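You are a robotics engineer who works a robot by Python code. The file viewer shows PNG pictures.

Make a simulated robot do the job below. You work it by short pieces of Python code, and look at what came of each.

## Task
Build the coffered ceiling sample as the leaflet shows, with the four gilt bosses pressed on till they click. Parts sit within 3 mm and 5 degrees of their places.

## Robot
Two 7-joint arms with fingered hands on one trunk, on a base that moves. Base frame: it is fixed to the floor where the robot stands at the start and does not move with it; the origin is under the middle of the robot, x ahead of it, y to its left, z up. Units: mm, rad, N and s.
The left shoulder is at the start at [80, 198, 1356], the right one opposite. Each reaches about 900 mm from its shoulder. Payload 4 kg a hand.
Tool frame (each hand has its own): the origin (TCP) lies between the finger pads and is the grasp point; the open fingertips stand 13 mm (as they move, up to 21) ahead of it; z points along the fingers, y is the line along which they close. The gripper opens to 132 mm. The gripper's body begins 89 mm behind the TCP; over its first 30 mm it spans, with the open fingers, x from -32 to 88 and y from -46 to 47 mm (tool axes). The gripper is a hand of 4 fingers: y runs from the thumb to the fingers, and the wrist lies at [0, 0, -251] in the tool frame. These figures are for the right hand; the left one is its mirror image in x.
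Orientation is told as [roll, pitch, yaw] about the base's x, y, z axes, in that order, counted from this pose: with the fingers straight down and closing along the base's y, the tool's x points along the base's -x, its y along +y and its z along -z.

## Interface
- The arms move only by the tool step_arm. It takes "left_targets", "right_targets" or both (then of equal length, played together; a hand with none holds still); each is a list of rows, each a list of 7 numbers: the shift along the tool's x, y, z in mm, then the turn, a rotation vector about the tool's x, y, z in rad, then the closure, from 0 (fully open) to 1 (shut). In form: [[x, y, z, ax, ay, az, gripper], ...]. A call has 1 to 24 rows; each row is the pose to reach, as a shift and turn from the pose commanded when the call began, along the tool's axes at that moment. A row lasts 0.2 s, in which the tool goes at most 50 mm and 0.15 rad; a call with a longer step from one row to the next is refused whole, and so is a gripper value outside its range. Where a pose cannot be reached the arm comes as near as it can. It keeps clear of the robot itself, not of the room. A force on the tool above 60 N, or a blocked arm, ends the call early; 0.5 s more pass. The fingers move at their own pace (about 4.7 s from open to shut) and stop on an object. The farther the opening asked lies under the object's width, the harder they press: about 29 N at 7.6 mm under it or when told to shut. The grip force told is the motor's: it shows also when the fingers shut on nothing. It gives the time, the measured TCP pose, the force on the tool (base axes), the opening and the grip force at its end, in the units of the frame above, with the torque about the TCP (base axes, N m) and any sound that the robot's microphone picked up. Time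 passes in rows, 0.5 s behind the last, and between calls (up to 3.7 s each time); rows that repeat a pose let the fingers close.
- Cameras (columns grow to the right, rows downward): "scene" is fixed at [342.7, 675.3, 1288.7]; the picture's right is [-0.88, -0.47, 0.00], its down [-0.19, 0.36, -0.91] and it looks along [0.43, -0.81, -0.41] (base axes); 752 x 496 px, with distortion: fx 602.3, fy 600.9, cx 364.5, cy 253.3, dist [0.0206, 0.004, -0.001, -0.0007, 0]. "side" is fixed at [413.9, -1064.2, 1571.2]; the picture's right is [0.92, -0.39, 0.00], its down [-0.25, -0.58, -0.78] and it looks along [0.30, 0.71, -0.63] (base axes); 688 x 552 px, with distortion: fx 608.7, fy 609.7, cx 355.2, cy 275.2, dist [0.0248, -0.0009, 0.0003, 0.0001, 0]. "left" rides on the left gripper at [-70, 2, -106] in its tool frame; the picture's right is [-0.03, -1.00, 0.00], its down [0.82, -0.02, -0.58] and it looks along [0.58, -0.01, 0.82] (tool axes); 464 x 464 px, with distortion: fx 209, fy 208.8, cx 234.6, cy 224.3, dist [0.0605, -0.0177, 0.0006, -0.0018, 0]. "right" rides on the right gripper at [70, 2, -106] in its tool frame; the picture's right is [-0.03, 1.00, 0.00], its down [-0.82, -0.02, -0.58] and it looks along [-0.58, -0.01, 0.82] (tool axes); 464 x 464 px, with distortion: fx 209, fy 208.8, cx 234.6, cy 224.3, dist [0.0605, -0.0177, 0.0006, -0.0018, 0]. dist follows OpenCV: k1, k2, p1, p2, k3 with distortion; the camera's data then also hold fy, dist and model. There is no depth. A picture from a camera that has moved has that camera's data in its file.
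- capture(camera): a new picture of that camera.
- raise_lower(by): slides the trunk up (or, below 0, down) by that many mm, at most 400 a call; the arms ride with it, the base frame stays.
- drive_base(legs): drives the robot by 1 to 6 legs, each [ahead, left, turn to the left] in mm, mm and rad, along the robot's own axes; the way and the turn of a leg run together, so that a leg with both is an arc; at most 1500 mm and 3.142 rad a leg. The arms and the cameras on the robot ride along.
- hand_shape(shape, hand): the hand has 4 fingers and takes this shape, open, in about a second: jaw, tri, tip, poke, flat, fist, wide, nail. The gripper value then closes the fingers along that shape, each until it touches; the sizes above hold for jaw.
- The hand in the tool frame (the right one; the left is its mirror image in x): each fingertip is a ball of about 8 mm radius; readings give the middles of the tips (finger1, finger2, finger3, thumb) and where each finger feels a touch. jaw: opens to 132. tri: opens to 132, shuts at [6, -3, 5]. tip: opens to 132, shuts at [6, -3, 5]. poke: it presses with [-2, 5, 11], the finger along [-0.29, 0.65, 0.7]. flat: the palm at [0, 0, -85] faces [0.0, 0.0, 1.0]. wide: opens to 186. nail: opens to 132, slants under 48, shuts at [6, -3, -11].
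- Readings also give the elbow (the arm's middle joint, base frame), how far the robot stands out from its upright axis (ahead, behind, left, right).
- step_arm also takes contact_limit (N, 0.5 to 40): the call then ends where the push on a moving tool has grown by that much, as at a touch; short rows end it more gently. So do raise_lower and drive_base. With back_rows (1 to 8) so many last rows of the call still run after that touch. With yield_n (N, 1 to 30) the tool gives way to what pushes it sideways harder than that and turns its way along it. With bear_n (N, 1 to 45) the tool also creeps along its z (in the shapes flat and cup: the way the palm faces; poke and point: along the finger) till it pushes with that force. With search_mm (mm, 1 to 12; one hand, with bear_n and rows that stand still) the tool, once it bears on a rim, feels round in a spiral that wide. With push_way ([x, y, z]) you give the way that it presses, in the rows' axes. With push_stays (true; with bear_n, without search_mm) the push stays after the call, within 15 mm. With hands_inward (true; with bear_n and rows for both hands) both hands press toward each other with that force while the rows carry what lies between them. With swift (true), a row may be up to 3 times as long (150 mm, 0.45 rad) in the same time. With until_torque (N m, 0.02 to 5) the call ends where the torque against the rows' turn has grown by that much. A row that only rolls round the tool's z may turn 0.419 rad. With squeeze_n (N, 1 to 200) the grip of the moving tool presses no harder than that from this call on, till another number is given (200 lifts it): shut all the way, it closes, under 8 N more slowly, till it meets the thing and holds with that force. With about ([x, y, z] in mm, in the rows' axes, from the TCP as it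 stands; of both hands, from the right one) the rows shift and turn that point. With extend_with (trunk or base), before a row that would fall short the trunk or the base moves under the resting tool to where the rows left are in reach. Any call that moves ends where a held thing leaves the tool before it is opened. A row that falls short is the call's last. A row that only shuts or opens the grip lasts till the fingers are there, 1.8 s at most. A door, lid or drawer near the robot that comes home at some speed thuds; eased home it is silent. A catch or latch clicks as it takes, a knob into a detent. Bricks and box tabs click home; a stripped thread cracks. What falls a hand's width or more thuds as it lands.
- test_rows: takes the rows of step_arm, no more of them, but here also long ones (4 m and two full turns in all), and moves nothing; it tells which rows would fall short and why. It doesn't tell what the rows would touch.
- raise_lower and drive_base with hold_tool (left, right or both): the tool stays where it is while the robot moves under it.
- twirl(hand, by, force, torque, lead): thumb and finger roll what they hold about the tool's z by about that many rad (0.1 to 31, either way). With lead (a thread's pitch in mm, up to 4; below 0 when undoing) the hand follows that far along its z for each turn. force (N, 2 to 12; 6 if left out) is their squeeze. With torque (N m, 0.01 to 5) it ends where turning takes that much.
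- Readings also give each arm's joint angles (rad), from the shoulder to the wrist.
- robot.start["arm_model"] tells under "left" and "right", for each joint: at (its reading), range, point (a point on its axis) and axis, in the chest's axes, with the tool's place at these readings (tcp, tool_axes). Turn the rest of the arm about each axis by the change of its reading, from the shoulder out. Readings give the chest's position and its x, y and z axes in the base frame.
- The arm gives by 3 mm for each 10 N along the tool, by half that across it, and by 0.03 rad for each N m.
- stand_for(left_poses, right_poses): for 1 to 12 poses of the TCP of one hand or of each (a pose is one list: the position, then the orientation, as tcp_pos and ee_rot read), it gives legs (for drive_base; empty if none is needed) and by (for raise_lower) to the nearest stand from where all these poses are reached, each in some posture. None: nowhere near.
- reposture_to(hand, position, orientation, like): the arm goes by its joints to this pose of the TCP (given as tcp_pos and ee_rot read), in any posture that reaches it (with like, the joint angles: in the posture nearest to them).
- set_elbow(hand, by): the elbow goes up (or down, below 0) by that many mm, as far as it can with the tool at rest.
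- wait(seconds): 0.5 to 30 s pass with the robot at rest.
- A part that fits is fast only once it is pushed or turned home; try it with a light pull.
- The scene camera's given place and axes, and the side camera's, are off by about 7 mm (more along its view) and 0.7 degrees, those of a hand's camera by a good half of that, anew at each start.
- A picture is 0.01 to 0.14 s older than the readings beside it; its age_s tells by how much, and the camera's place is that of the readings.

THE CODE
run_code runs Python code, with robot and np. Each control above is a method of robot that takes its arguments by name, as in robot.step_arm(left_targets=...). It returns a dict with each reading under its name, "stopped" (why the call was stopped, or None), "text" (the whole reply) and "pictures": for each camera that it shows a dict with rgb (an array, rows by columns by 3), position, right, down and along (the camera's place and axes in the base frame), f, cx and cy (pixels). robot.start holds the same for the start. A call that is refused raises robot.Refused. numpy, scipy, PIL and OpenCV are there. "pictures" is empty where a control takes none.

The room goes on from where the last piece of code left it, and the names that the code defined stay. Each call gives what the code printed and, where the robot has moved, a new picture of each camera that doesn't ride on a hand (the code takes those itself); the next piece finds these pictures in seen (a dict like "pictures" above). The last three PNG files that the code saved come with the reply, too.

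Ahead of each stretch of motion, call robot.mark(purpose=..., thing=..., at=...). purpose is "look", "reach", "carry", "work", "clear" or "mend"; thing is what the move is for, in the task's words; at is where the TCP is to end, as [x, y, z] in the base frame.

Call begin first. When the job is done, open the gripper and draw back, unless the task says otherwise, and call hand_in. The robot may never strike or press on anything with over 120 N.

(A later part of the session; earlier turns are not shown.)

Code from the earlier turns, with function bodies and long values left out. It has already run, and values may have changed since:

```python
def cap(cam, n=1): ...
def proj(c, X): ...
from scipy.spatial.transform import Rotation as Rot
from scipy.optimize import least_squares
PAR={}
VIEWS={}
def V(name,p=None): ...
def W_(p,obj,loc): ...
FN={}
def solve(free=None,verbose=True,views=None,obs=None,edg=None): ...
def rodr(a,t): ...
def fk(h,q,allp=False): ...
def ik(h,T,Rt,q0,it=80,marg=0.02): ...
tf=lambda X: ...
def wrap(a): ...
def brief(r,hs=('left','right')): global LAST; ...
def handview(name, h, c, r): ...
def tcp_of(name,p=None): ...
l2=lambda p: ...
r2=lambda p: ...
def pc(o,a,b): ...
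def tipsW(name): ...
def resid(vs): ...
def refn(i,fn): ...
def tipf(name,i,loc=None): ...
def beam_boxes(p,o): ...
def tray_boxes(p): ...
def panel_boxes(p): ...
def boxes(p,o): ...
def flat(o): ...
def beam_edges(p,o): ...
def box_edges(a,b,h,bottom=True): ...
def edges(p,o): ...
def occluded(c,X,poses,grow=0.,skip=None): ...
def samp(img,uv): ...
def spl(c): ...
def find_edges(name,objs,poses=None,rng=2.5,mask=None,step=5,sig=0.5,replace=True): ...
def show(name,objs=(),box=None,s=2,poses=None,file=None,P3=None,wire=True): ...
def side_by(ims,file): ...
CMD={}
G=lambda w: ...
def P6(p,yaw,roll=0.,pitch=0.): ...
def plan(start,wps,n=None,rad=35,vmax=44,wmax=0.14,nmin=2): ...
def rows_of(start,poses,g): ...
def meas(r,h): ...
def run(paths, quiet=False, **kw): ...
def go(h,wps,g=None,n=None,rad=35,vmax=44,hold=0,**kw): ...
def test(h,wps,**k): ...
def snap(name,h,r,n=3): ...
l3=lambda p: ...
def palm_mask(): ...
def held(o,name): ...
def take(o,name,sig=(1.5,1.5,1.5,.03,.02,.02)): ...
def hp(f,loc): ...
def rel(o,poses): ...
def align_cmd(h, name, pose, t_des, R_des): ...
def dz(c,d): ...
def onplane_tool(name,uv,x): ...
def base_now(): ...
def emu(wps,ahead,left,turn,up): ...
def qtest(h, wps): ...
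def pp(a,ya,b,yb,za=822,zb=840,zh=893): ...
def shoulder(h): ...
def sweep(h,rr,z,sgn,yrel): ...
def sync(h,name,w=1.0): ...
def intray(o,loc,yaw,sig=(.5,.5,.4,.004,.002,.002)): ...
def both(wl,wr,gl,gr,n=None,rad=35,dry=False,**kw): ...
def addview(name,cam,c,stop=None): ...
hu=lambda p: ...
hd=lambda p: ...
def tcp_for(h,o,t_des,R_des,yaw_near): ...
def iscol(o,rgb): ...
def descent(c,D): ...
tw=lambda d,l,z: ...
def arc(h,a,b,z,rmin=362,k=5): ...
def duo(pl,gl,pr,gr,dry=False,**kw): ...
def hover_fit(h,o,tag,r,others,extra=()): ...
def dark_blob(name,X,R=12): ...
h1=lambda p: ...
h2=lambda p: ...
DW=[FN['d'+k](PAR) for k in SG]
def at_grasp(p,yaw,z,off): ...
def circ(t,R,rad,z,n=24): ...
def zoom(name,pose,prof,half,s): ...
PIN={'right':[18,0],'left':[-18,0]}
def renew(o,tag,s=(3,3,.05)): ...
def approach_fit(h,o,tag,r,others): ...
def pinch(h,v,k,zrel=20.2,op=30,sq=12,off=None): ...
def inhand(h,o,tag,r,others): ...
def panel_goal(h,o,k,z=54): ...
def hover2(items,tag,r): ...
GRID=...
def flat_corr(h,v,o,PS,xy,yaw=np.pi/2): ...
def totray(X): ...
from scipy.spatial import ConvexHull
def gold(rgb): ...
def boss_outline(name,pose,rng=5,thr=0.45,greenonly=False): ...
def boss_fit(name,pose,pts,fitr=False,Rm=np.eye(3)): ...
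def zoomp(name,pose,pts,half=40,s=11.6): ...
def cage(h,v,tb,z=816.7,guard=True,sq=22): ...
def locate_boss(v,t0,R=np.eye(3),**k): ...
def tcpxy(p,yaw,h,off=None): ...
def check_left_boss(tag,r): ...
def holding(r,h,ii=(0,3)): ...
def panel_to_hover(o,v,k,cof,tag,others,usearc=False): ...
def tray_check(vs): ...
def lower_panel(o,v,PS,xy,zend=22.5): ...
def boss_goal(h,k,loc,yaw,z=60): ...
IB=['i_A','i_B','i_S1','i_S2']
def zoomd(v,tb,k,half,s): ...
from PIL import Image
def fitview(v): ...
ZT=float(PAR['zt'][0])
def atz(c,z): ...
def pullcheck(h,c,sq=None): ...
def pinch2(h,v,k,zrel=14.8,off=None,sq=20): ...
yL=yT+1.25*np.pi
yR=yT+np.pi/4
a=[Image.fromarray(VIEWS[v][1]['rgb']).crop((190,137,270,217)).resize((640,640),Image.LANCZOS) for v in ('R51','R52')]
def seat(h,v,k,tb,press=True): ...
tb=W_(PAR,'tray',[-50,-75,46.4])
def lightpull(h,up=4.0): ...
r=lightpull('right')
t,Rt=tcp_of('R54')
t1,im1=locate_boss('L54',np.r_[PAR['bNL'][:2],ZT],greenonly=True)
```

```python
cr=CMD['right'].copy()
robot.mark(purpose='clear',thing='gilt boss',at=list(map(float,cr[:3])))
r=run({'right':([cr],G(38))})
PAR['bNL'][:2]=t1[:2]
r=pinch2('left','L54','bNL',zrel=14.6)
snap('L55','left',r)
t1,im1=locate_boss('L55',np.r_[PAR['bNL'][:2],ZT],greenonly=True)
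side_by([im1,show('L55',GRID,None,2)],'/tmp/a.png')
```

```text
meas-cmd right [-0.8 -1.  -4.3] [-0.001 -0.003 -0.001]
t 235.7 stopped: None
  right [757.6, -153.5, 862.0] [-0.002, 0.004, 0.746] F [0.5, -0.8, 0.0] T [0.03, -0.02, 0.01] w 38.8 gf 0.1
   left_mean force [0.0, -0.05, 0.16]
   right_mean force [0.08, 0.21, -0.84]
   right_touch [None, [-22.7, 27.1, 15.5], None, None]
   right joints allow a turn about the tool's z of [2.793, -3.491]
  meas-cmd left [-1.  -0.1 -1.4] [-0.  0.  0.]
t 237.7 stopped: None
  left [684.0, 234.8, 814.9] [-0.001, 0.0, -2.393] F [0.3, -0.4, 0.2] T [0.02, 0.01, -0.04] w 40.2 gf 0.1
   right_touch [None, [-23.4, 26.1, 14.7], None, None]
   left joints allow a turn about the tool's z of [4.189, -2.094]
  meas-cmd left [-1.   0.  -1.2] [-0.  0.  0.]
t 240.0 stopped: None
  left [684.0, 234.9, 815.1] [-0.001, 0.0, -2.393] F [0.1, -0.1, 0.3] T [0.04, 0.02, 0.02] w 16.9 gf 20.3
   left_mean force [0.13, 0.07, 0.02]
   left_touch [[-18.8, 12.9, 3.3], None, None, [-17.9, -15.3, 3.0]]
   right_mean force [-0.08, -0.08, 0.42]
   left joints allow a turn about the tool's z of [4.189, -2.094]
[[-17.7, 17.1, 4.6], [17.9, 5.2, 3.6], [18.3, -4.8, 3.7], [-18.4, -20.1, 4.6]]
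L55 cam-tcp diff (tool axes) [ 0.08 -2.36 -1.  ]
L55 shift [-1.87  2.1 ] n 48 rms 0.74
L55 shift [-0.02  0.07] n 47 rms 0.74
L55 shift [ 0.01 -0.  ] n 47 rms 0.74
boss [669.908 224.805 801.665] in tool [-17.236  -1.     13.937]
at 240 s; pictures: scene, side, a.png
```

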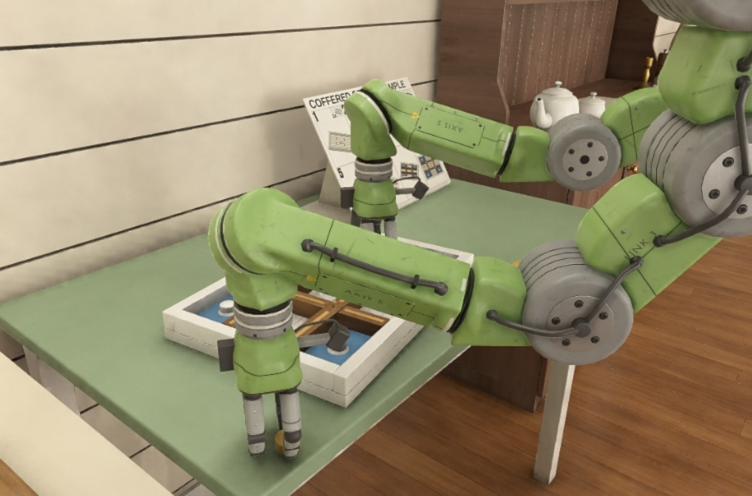

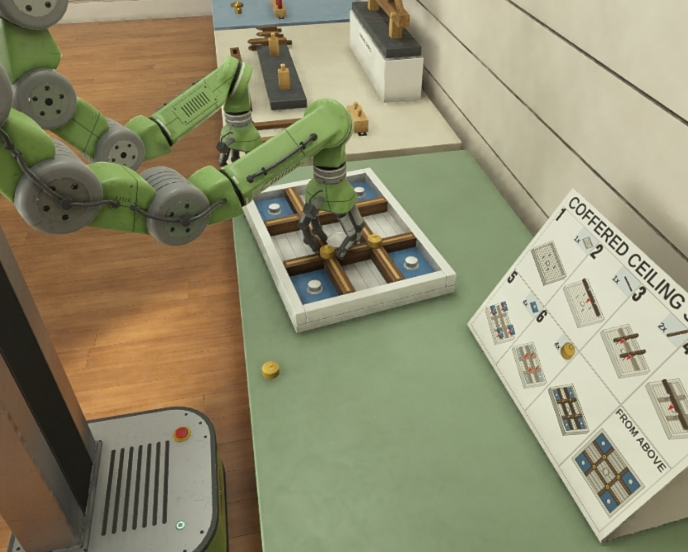

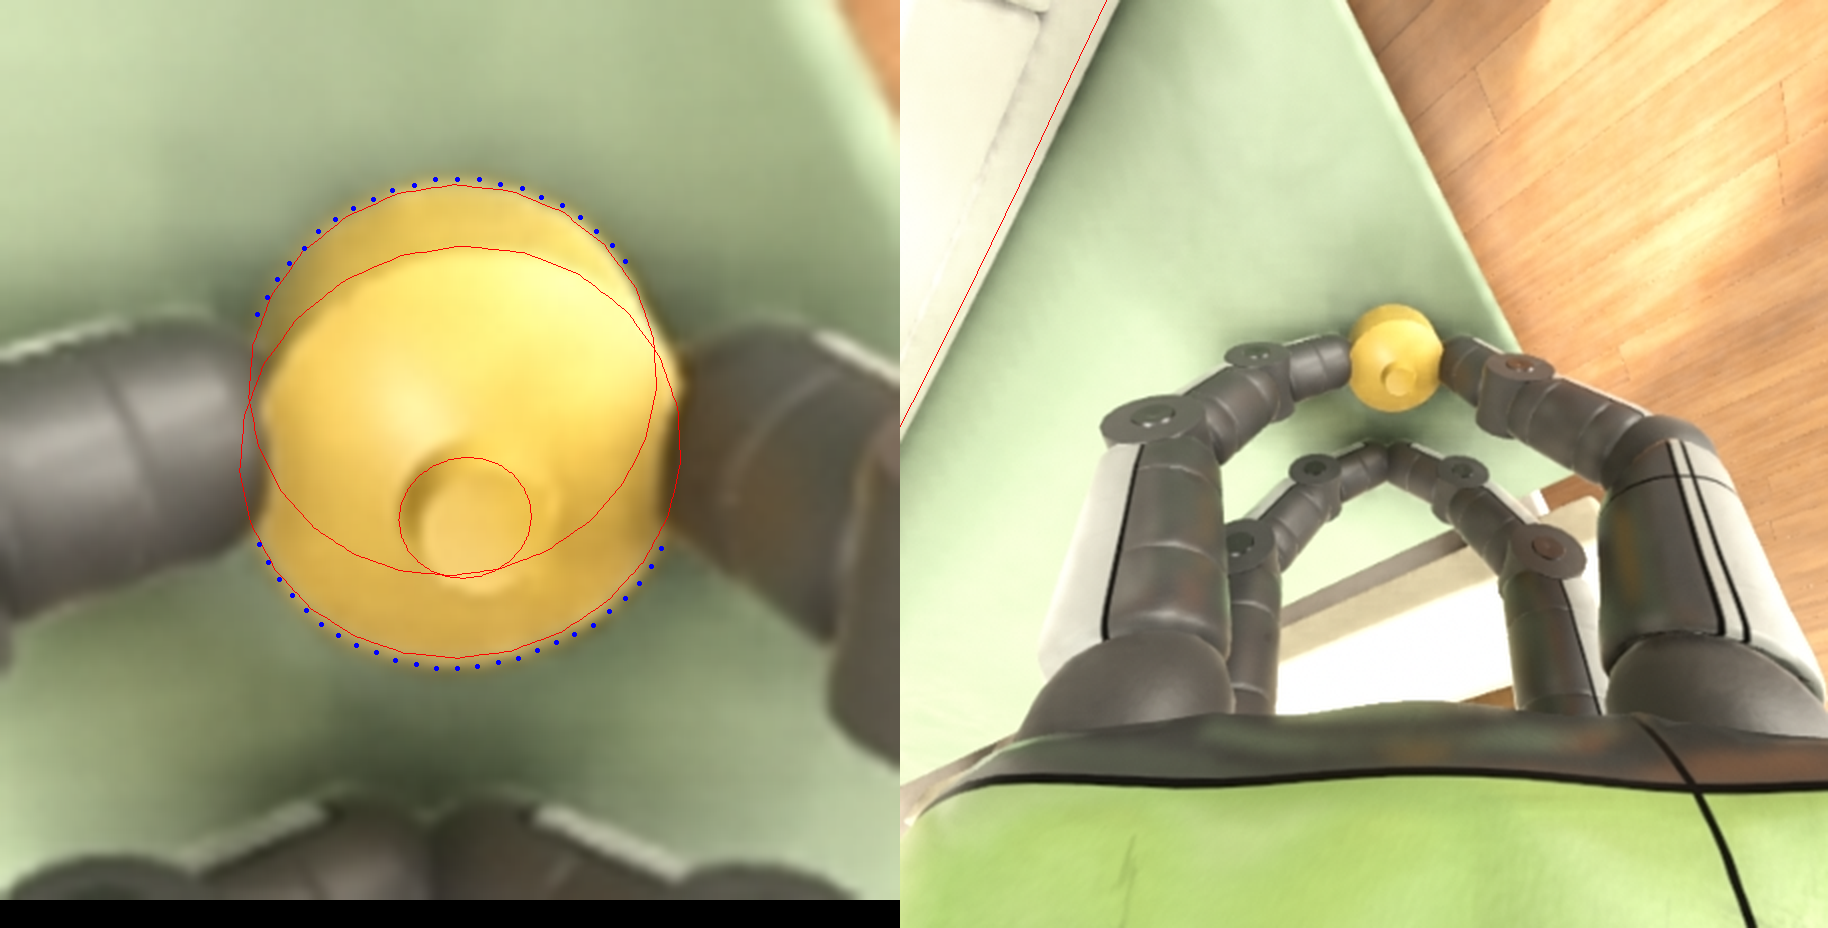

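```python
BOSS_L=np.array([-17.4,-0.6,13.4])
cl=CMD['left'].copy(); cr=CMD['right'].copy()
gl=boss_goal('left','FL',BOSS_L,yL,z=64); gr=at_grasp(PAR['bR2'],yR,ZT+44,PIN['right'])
pl=plan(cl,[atz(cl,115),atz(gl,115),gl],rad=[45,30])
pr=plan(cr,[atz(cr,115),atz(gr,115),gr],rad=[30,30],n=len(pl))
print(len(pl),len(pr),np.linalg.norm(pl[:,:2]-pr[:,:2],axis=1).round())
robot.mark(purpose='carry',thing='gilt boss (right hand reaches for the last)',at=list(map(float,gl[:3])))
r=duo(pl,1.0,pr,G(38))
snap('R56','right',r); snap('L56','left',r); fitview('L56')
side_by([show('L56',GRID,None,2,P3=DW),show('R56',GRID,None,2,P3=DW)],'/tmp/a.png')
solve(['n_L56']+IB,views=['L56'])
t,Rt=tcp_of('L56'); print(totray(t))
tb=t+Rt@BOSS_L; print(totray(tb))
addview('si56','side',cap('side',8)); addview('sc56','scene',cap('scene',8))
side_by([zoomd('si56',tb,'FL',24,13),zoomd('sc56',tb,'FL',24,13),zoomd('L56',tb,'FL',40,8)],'/tmp/b.png')
```

```text
12 12 [394. 398. 413. 410. 409. 414. 424. 439. 459. 461. 458. 458.]
12 every row is in reach
left 
  meas-cmd left [-0.9  0.4 -0.6] [-0.001  0.002  0.001]
  meas-cmd right [-0.2 -2.4 -3.9] [-0.001 -0.01   0.   ]
t 243.6 stopped: None
  left [861.3, -7.0, 878.5] [-0.001, 0.002, -2.393] F [-0.2, -0.2, -1.0] T [-0.03, 0.02, -0.05] w 16.9 gf 20.3
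  right [574.0, -365.8, 841.8] [-0.001, -0.01, 0.748] F [-0.7, 0.8, 0.9] T [-0.01, 0.02, -0.01] w 37.7 gf 0.0
   left_touch [[-18.9, 11.7, 3.0], None, None, [-17.8, -15.2, 3.5]]
   left joints allow a turn about the tool's z of [4.887, -1.396]
   right joints allow a turn about the tool's z of [3.665, -2.967]
R56 cam-tcp diff (tool axes) [-0.38 -2.56  0.3 ]
L56 cam-tcp diff (tool axes) [-0.28 -0.71  0.06]
n_L56 [-0.18  -1.175  0.422 -0.49  -4.357 -2.22 ] +- [0.23  0.181 0.088 0.895 1.198 0.62 ]
L56 rms px 0.48; 
n_L56 [ 0.242 -0.427  0.309 -1.376 -1.784 -0.455] +- [0.415 0.456 0.269 1.385 1.545 1.225]
i_A [ 0.025 -0.348  0.242 -0.     0.001  0.001] +- [0.269 0.393 0.149 0.002 0.001 0.002]
i_B [ 0.668 -0.217  0.408 -0.002 -0.001  0.002] +- [0.367 0.402 0.156 0.002 0.001 0.002]
i_S1 [-0.07   0.103  0.316 -0.     0.    -0.003] +- [0.324 0.314 0.145 0.002 0.001 0.002]
i_S2 [-0.001  0.877  0.274 -0.     0.     0.001] +- [0.6   0.472 0.15  0.002 0.001 0.003]
L56 rms px 0.38; 
[61.973 86.858 77.137]
[49.285 74.984 63.695]
at 244 s; pictures: scene, side, a.png, b.png
```

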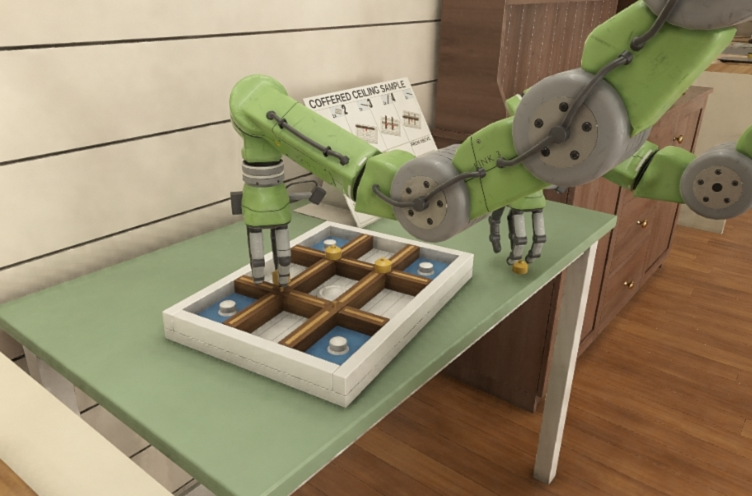

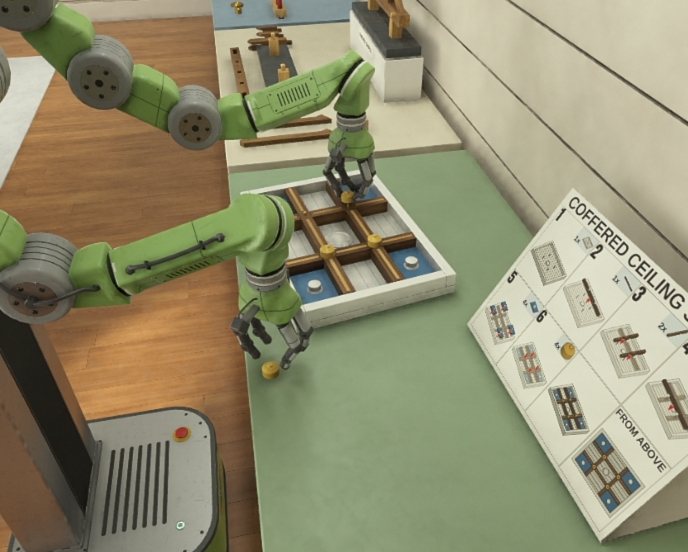

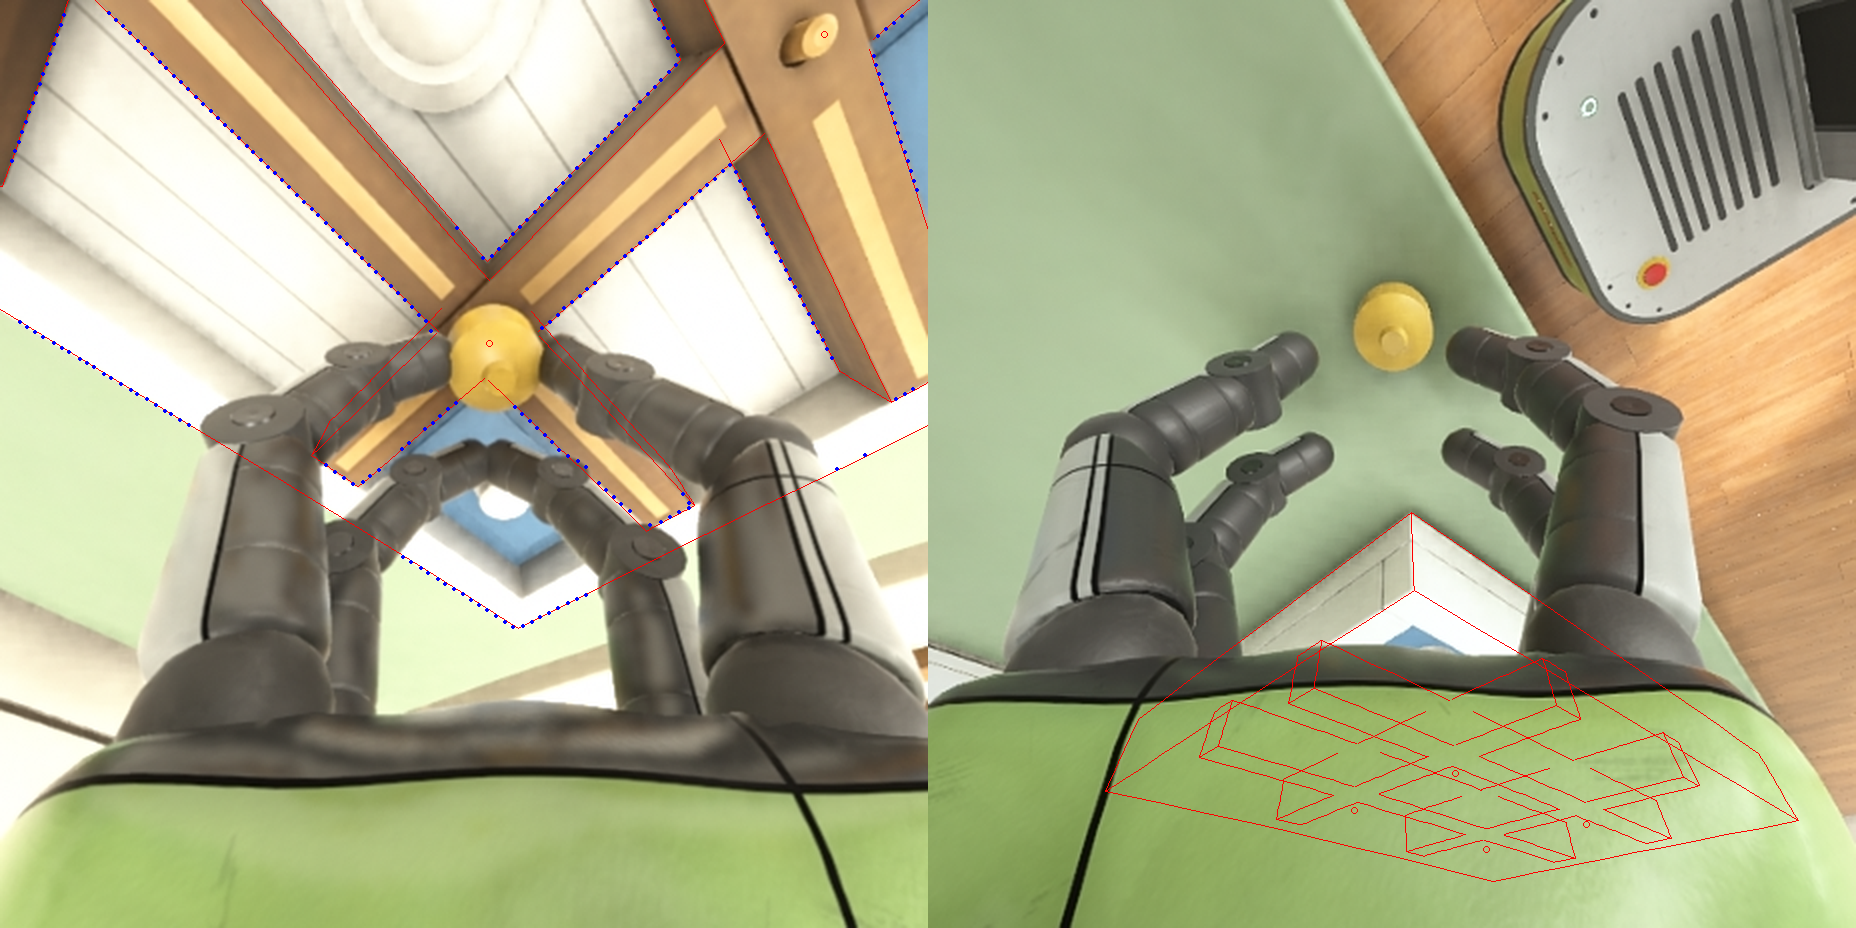

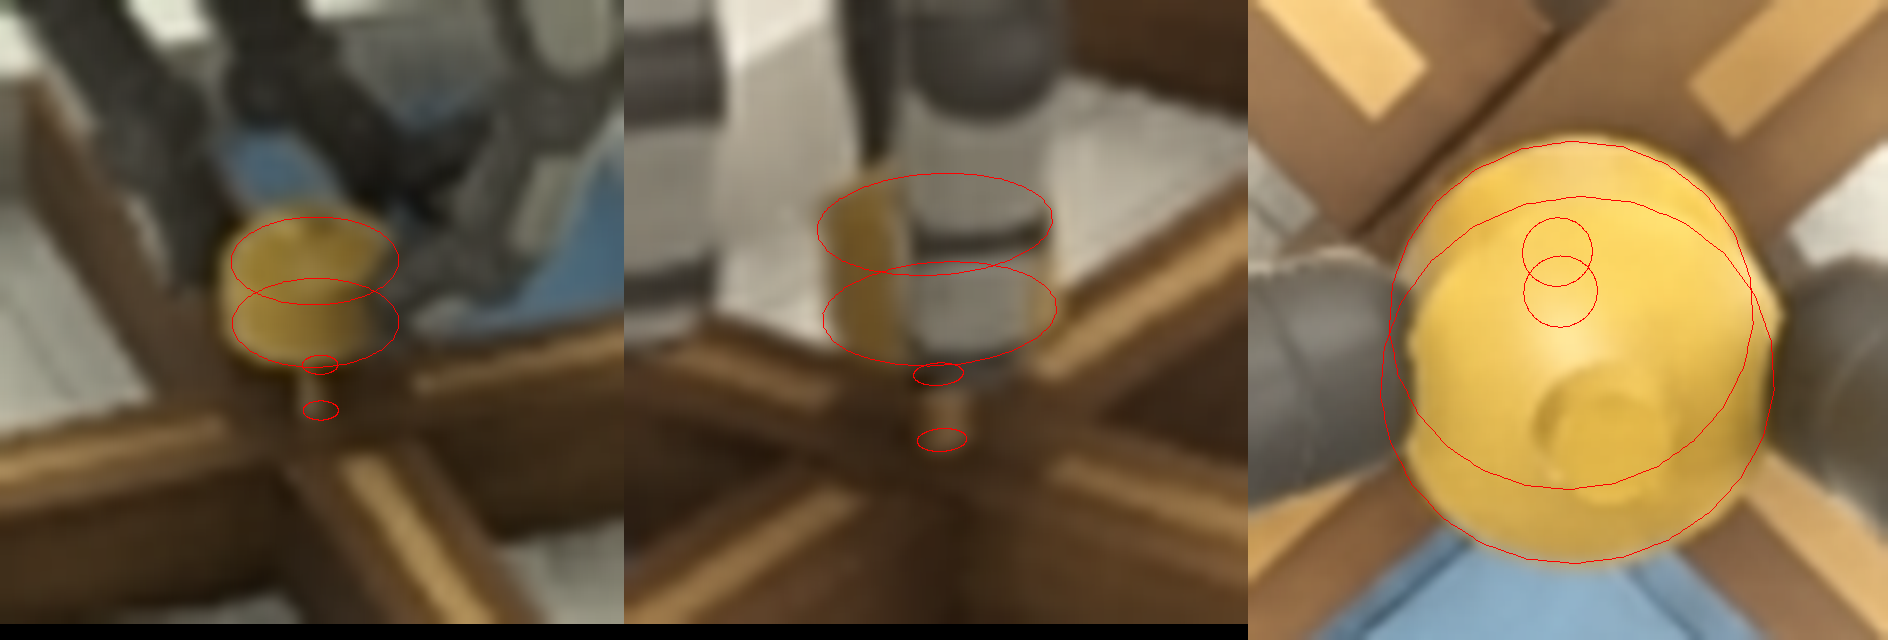

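```python
r,c=seat('left','L56','FL',tb); print(r['left_fingertips'])
snap('L57','left',r); fitview('L57'); t,Rt=tcp_of('L57'); print(totray(t))
tb=W_(PAR,'tray',[50,75,46.4]); addview('si57','side',cap('side',8)); addview('sc57','scene',cap('scene',8))
side_by([zoomd('si57',tb,'FL',24,13),zoomd('sc57',tb,'FL',24,13),zoomd('L57',tb,'FL',40,8)],'/tmp/b.png')
```

```text
meas-cmd left [0.3 0.3 5.6] [-0.004 -0.002  0.   ]
t 245.8 stopped: stopped in row 8 (left hand): the force on the tool changed by as much as was asked; the commanded pose now lies on the row's line, as far along as the tool got
  left [862.4, -7.1, 870.5] [-0.003, 0.0, -2.393] F [-1.2, 1.3, 1.8] T [-0.01, 0.07, -0.03] w 16.9 gf 20.1
   left_touch [[-19.0, 12.0, 3.5], None, None, [-17.5, -15.5, 3.2]]
   left joints allow a turn about the tool's z of [4.887, -1.396]
   stopped in row 8 (left hand) the force on the tool changed by as much as was asked; the commanded pose now lies on the row's line, as far along as the tool got
boss bottom ~ 55.39256633531534
[[-17.7, 17.1, 4.6], [17.9, 5.2, 3.6], [18.3, -4.8, 3.7], [-17.9, -19.4, 3.8]]
L57 cam-tcp diff (tool axes) [-0.47 -0.36  0.79]
n_L57 [-0.108 -0.739 -0.193 -0.665 -3.127 -0.178] +- [0.215 0.187 0.089 0.936 1.183 0.703]
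L57 rms px 0.37; 
[62.921 86.377 68.368]
at 246 s; pictures: scene, side, b.png
```

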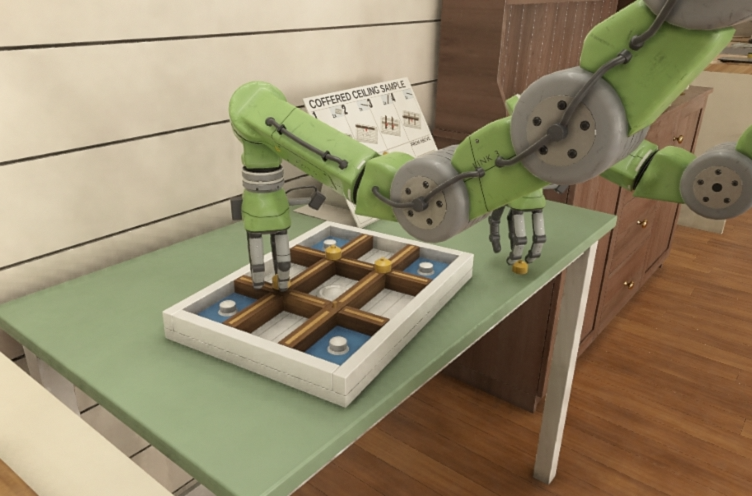

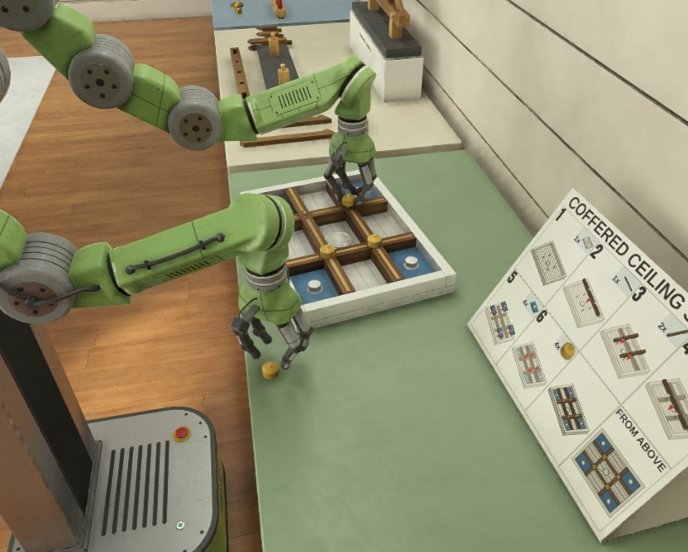

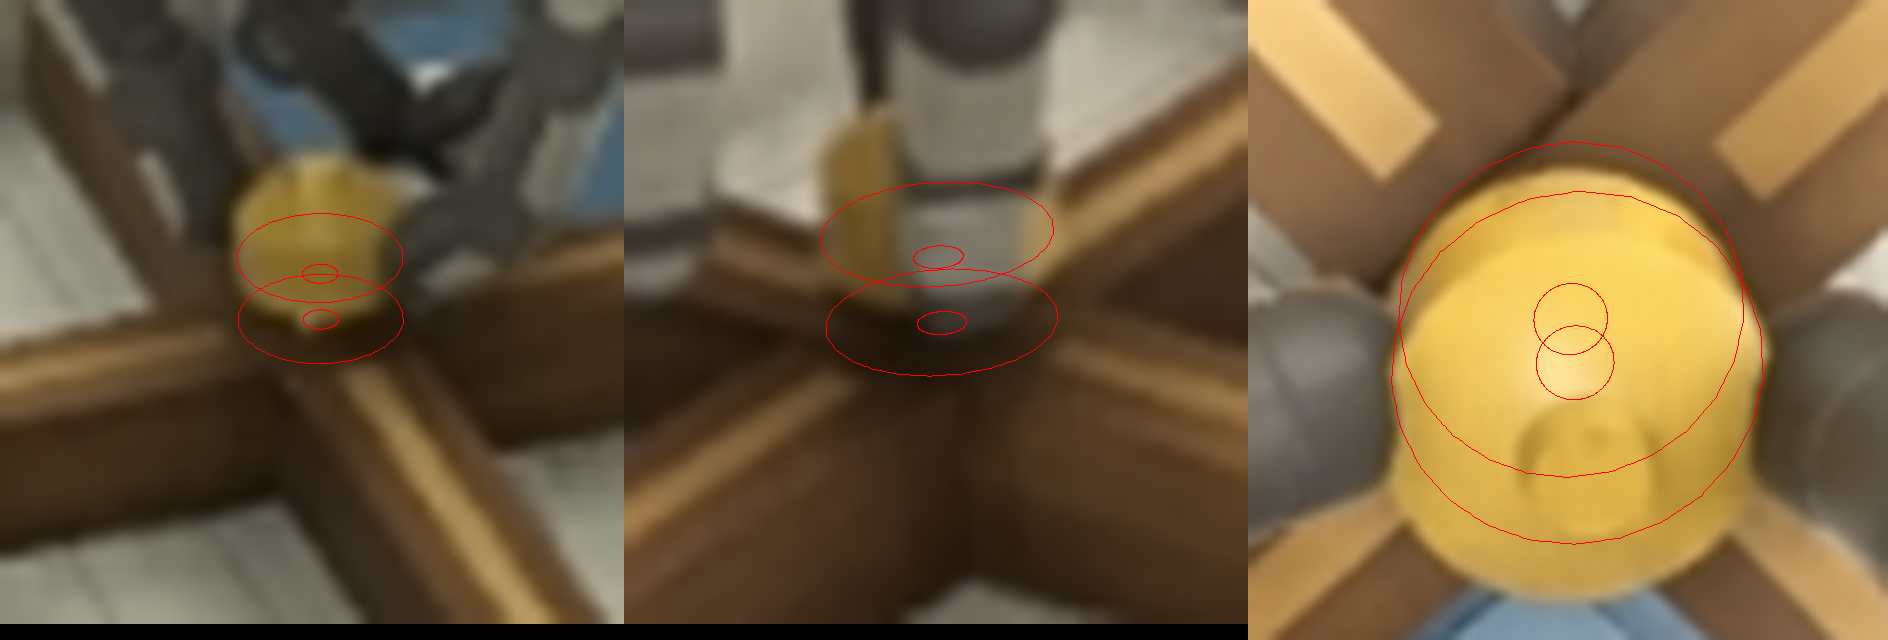

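```python
def enh(v,box,s):
    a=VIEWS[v][1]['f64'][box[1]:box[3],box[0]:box[2]]; g=a.mean(2); lo,hi=np.percentile(g[10:-10,12:-12],[2,99]); g=np.clip((g-lo+15)/(hi-lo+15),0,1)*255
    return Image.fromarray(g.astype(np.uint8)).resize((g.shape[1]*s,g.shape[0]*s),Image.BICUBIC).convert('RGB')
side_by([enh('L55',(218,148,278,208),15),enh('L57',(218,148,278,208),15)],'/tmp/a.png')
side_by([enh('L54',(214,132,274,192),15),enh('R54',(199,147,259,207),15)],'/tmp/b.png')
```

```text
at 246 s; pictures: a.png, b.png
```

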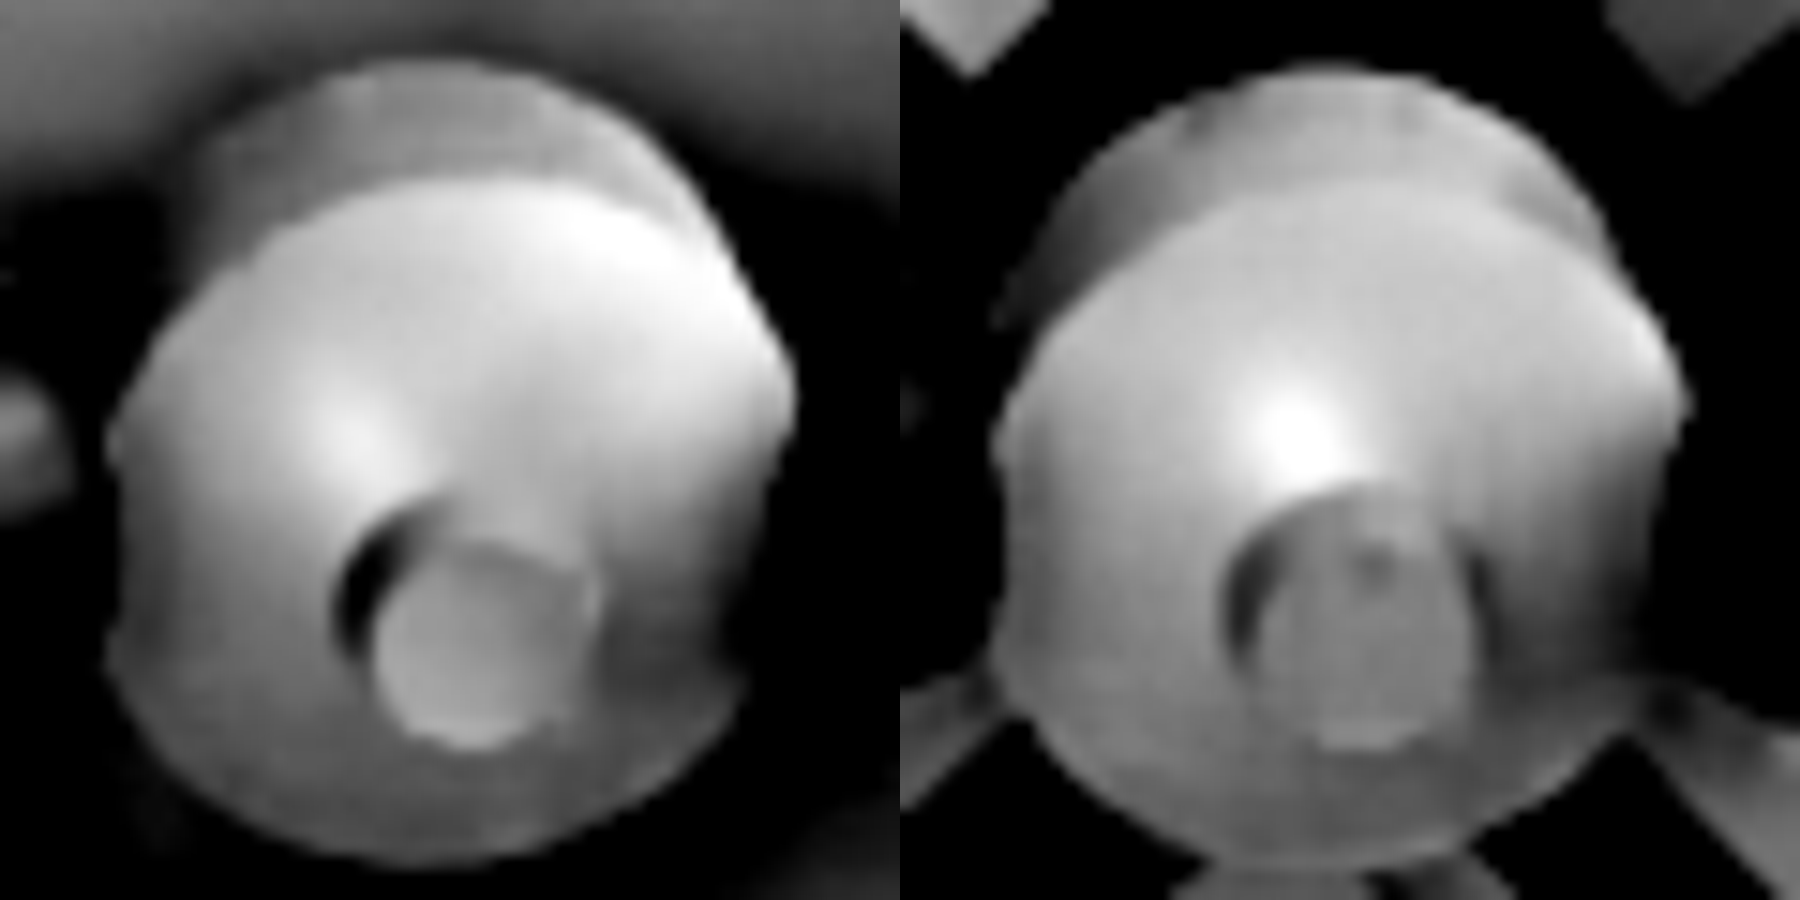

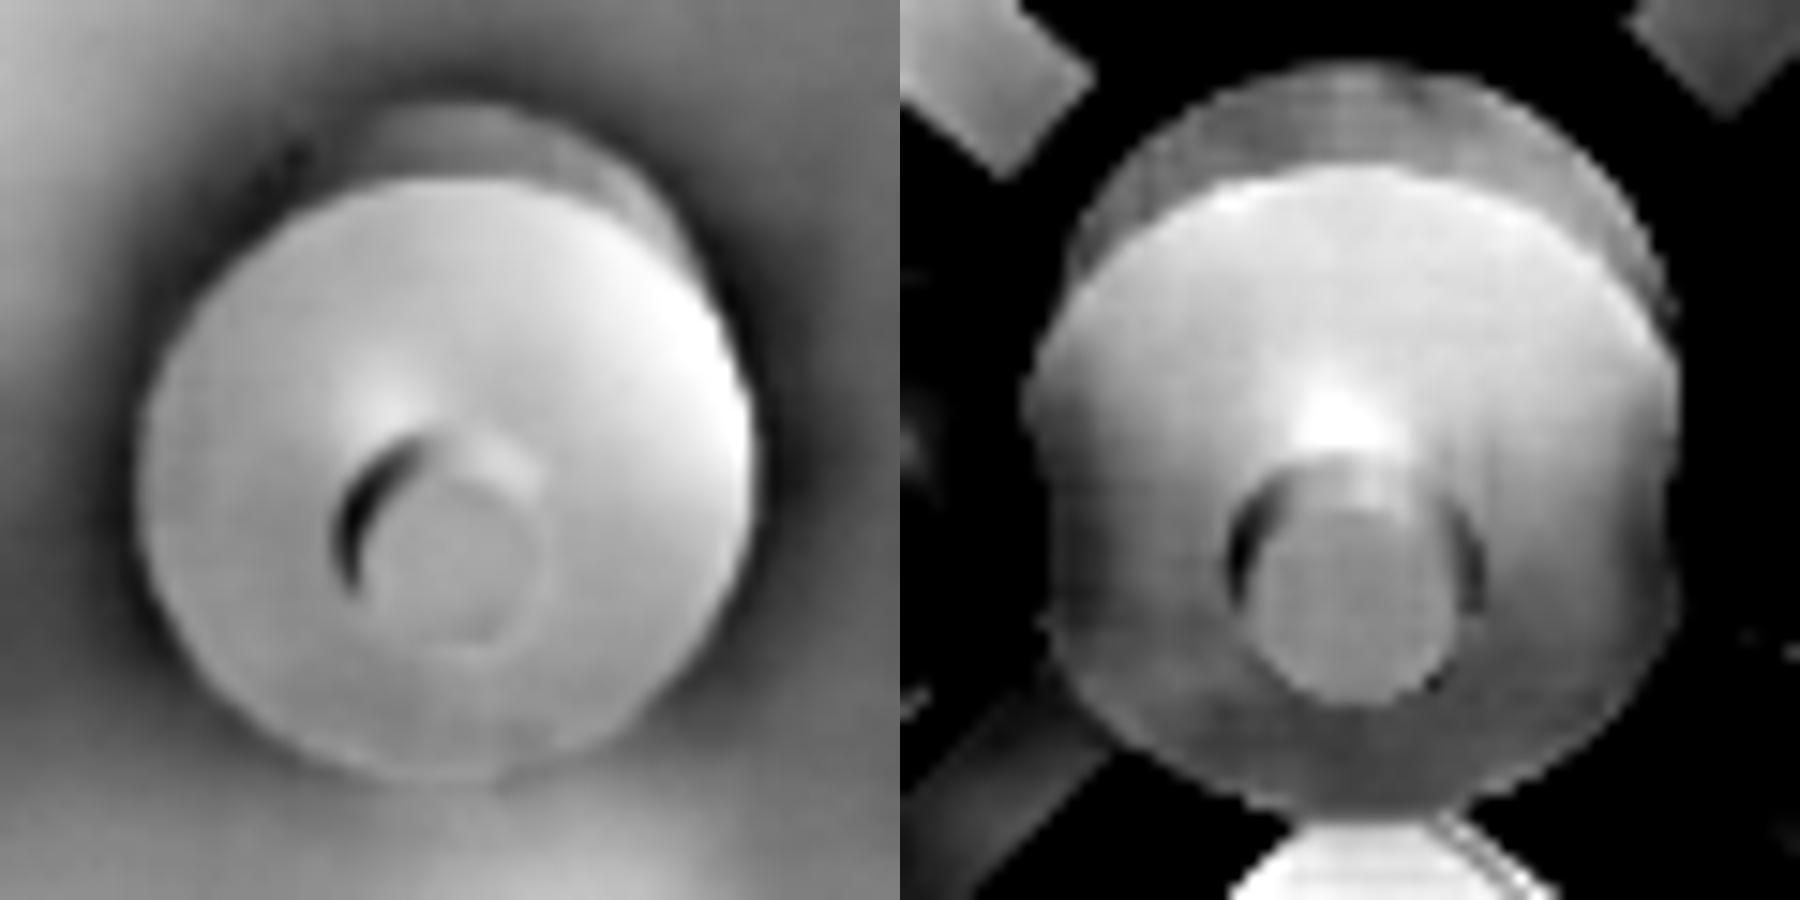

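```python
cv=lambda P,o,dx=0:(np.array(P,float)-[dx,0]+.5)/15-.5+o
Dt={'L54':(cv([(455,100),(560,122),(630,170),(380,112)],(214,132)),cv([(455,174),(300,215),(190,320),(135,490),(180,650),(290,750),(450,785),(620,730),(725,600),(758,460),(700,300),(590,205)],(214,132)),cv([(451,567)],(214,132))),
'R54':(cv([(1360,60),(1200,100),(1100,190),(1520,105),(1630,205)],(199,147),900),cv([(1360,163),(1200,195),(1080,290),(1025,400),(1050,650),(1170,765),(1360,822),(1550,760),(1670,630),(1680,390),(1590,255)],(199,147),900),cv([(1352,607)],(199,147),900)),
'L57':(cv([(1330,63),(1190,98),(1070,185),(1470,95),(1580,190)],(218,148),900),cv([(1360,180),(1200,220),(1060,320),(990,440),(990,660),(1090,790),(1320,872),(1540,805),(1690,400),(1620,280),(1520,215)],(218,148),900),cv([(1368,645)],(218,148),900))}
def bres(v,t,R,dim):
    c=V(v); o=[]
    for P,z in zip(Dt[v][:2],(0,dim[1])):
        E=ConvexHull(proj(c,circ(t,R,dim[0],z,120))).equations; o.append((P@E[:,:2].T+E[:,2]).max(1))
    o.append(2*(proj(c,t+R@[0,0,dim[2]])[0]-Dt[v][2][0])); return np.concatenate(o)
a0=np.r_[PAR['bNL'][:2],ZT]; b0=W_(PAR,'tray',[-50,-75,46.4])
s=least_squares(lambda x:np.r_[bres('L54',a0+[x[0],x[1],0],np.eye(3),x[4:]),bres('R54',b0+[x[2],x[3],0],np.eye(3),x[4:])],[.1,.1,.1,.1,14,12,19.5]); print(s.x,s.fun.std()); DIM=s.x[4:]
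t,Rt=tcp_of('L57'); t0=t+Rt@BOSS_L; RR=lambda x:Rot.from_rotvec([x[3],x[4],0]).as_matrix()
for zs in (0.3,3):
    s=least_squares(lambda x:np.r_[bres('L57',t0+x[:3],RR(x),DIM),x[2]*.3/zs],[.1,.1,.1,.01,.01]); tb=t0+s.x[:3]; Rb=RR(s.x)
    print(s.x.round(3),s.fun.std().round(2),totray(tb),totray(FN['dFL'](PAR)),(tb-t)@Rt)
```

```text
[-0.002 -0.21   0.221 -0.056 13.948 12.819 21.253] 0.1646184569816409
[ 0.3   -0.327 -0.071 -0.04  -0.048] 0.23 [50.527 74.194 54.865] [49.999 75.    55.248] [-17.403  -0.157  13.471]
[ 0.321 -0.3   -0.177 -0.04  -0.047] 0.23 [50.548 74.221 54.759] [49.999 75.    55.248] [-17.369  -0.161  13.576]
at 246 s; pictures: none, as the robot has not moved
```

```python
sync('left','L57'); d=FN['dFL'](PAR)
c=align_cmd('left','L57',(tb,Rb),np.r_[d[:2]+[-.15,.15],tb[2]],Rot.from_rotvec(np.r_[s.x[3:]*0.25,0]).as_matrix()); c0=CMD['left'].copy(); z0=tb[2]-ZT; D=z0-49.8
robot.mark(purpose='mend',thing='gilt boss',at=list(map(float,dz(c,-D)[:3])))
r=run({'left':([dz((c+c0)/2,.6),dz(c,.6),dz(c,-.5)]+[dz(c,-x) for x in np.linspace(1.8,D,4)],1.0)},contact_limit=4)
zb=r['left_tcp_pos'][2]-c[2]+z0; print('boss bottom ~',zb)
def presshome(h,D=12):
    s=CMD[h].copy(); robot.mark(purpose='work',thing='gilt boss (press till it clicks)',at=list(map(float,dz(s,-3.5)[:3])))
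    return run({h:([dz(s,-x) for x in np.arange(1.5,D+.1,1.5)],1.0)},contact_limit=16)
if zb<52.3: r=presshome('left',13.5)
snap('L58','left',r); fitview('L58'); t,Rt=tcp_of('L58'); print(totray(t),totray(t+Rt@BOSS_L))
tb=W_(PAR,'tray',[50,75,46.4]); addview('si58','side',cap('side',8)); addview('sc58','scene',cap('scene',8))
side_by([zoomd('si58',tb,'FL',24,13),zoomd('sc58',tb,'FL',24,13),zoomd('L58',tb,'FL',40,8)],'/tmp/b.png')
```

```text
correction [-0.188  0.539 -0.116 -0.046 -0.005  0.   ]
  meas-cmd left [ 1.9  1.1 -1. ] [0.001 0.002 0.001]
t 247.5 stopped: None
  left [864.0, -6.3, 864.0] [-0.046, -0.002, -2.392] F [0.0, -0.5, 0.8] T [0.02, 0.01, 0.01] w 16.9 gf 20.5
   left_touch [[-18.6, 13.2, 2.6], None, None, [-17.5, -15.7, 3.9]]
   left joints allow a turn about the tool's z of [4.887, -1.222]
boss bottom ~ 48.842148179549554
  meas-cmd left [ 2.4 -0.5  9.7] [ 0.008 -0.005 -0.003]
t 250.1 stopped: stopped in row 9 (left hand): the force on the tool changed by as much as was asked; the commanded pose now lies on the row's line, as far along as the tool got
  left [864.5, -7.9, 861.2] [-0.039, -0.009, -2.396] F [-0.8, -1.1, 1.5] T [-0.09, -0.03, 0.03] w 17.8 gf 19.4
   left_touch [[-18.4, 12.8, 4.9], None, None, [-18.6, -16.3, 3.3]]
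   left joints allow a turn about the tool's z of [4.887, -1.222]
   heard snap
   stopped in row 9 (left hand) the force on the tool changed by as much as was asked; the commanded pose now lies on the row's line, as far along as the tool got
L58 cam-tcp diff (tool axes) [ 0.61 -0.86 -0.  ]
n_L58 [-1.138 -0.943 -0.644 -1.325 -0.273 -0.154] +- [0.19  0.179 0.134 1.062 1.092 0.797]
L58 rms px 0.28; 
[63.936 85.894 58.852] [50.733 74.311 45.653]
at 250 s; pictures: scene, side, b.png
```

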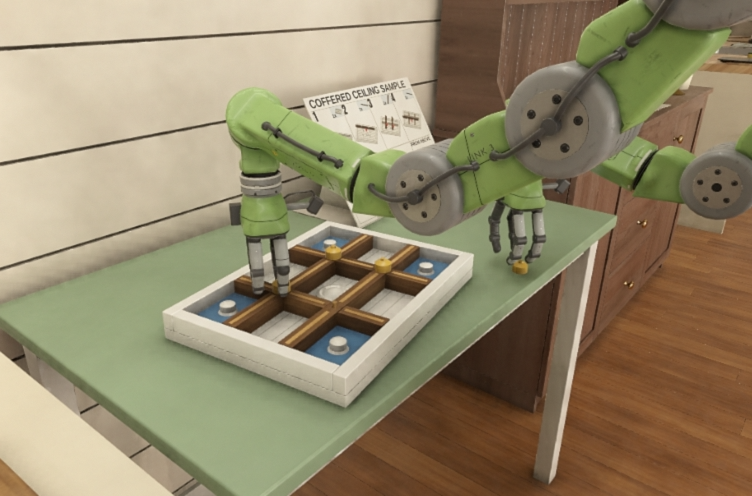

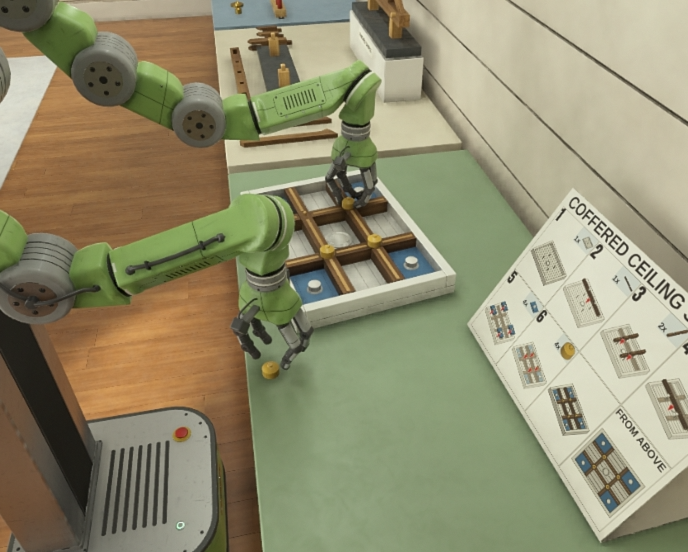

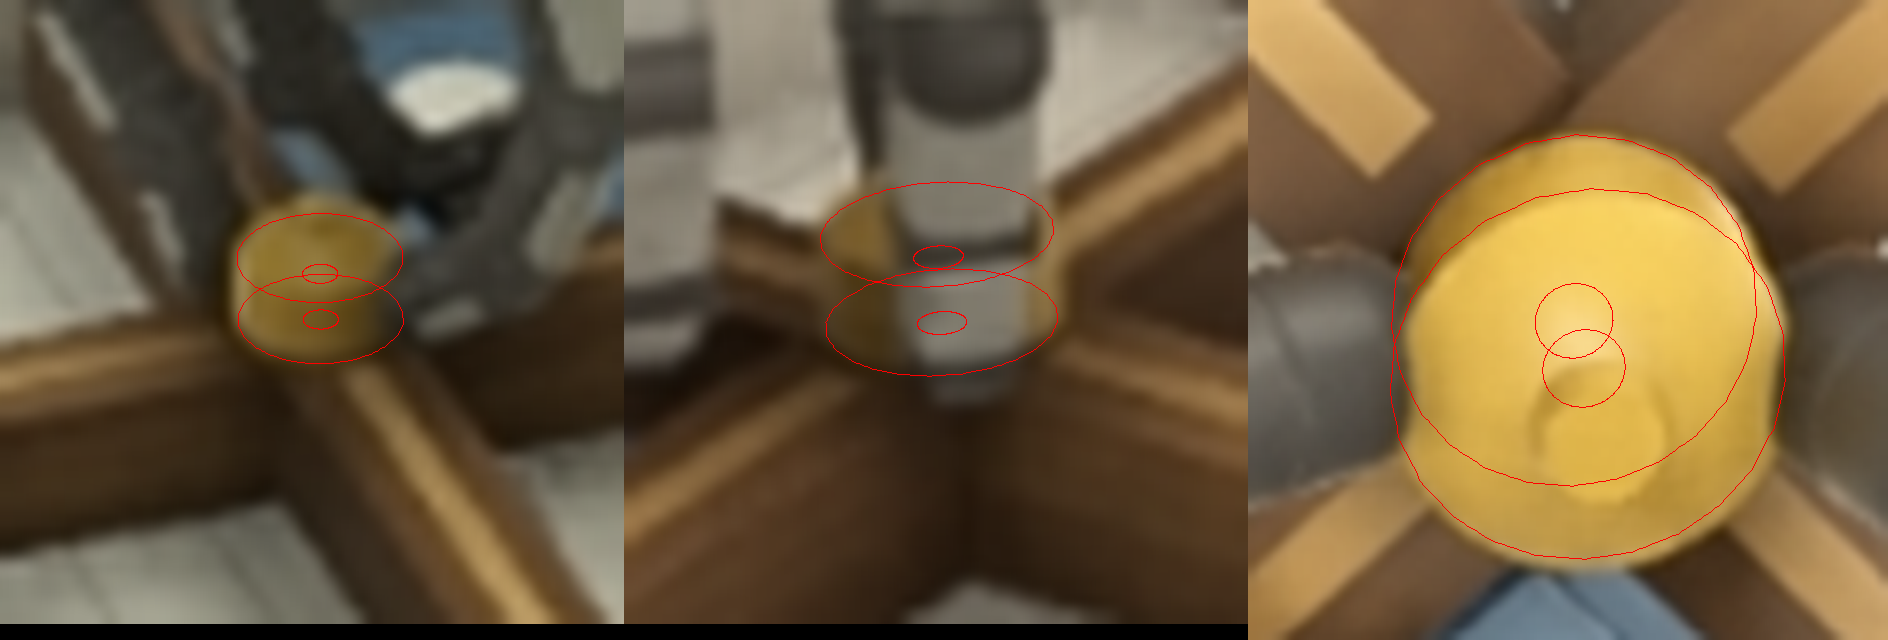

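```python
r=lightpull('left',3.6)
if r['left_mean force'][2]<-1.5:
    cl=CMD['left'].copy(); robot.mark(purpose='clear',thing='gilt boss',at=list(map(float,cl[:3])))
    r=run({'left':([cl],G(34))})
snap('R59','right',r); snap('L59','left',r)
find_edges('R59',['tray'],mask=palm_mask(),rng=4); solve(['n_R59'],views=['R59'])
t2,im2=locate_boss('R59',np.r_[PAR['bR2'][:2],ZT],greenonly=True)
side_by([im2,show('L59',GRID,None,2)],'/tmp/b.png'); print(tcp_of('R59')[0],r['right_ee_rot'],r['right_joint angles'])
```

```text
meas-cmd left [-1.2  1.2 -3.1] [-0.009  0.002  0.001]
t 250.9 stopped: None
  left [863.3, -6.7, 861.7] [-0.048, -0.007, -2.395] F [-0.4, -3.9, -3.4] T [-0.03, -0.06, 0.07] w 16.8 gf 20.0
   left_mean force [0.62, -3.64, -2.99]
   left_touch [[-18.6, 12.9, 4.9], None, None, [-18.3, -15.5, 4.3]]
   right_mean force [0.04, -0.01, -0.51]
   left joints allow a turn about the tool's z of [4.887, -1.222]
  meas-cmd left [-2.1  0.3 -1.7] [-0.006  0.004  0.002]
t 253.7 stopped: None
  left [862.4, -7.6, 863.1] [-0.045, -0.005, -2.394] F [-0.8, 0.6, 2.3] T [-0.06, -0.09, 0.02] w 36.0 gf 0.0
   left_mean force [0.21, -0.24, 1.07]
   left_touch [None, [19.1, 23.7, 13.1], None, None]
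   right_mean force [0.01, -0.03, 0.11]
   left joints allow a turn about the tool's z of [4.887, -1.222]
R59 cam-tcp diff (tool axes) [-0.45 -2.48  0.3 ]
L59 cam-tcp diff (tool axes) [ 1.21 -0.63  0.27]
n_R59 [-0.279  0.31   0.009  0.254  0.153  0.619] +- [0.574 0.573 0.65  1.833 1.786 1.7  ]
R59 rms px 0.07; 
R59 shift [-1.46  0.22] n 72 rms 0.41
R59 shift [-0.08  0.02] n 72 rms 0.44
R59 shift [ 0. -0.] n 72 rms 0.44
boss [ 559.505 -375.388  801.665] in tool [17.643  3.484 40.023]
[ 574.486 -366.187  841.867] [-0.001, -0.01, 0.748] [0.024, -0.572, 1.023, 1.41, 2.269, 2.354, -0.271]
at 254 s; pictures: scene, side, b.png
```

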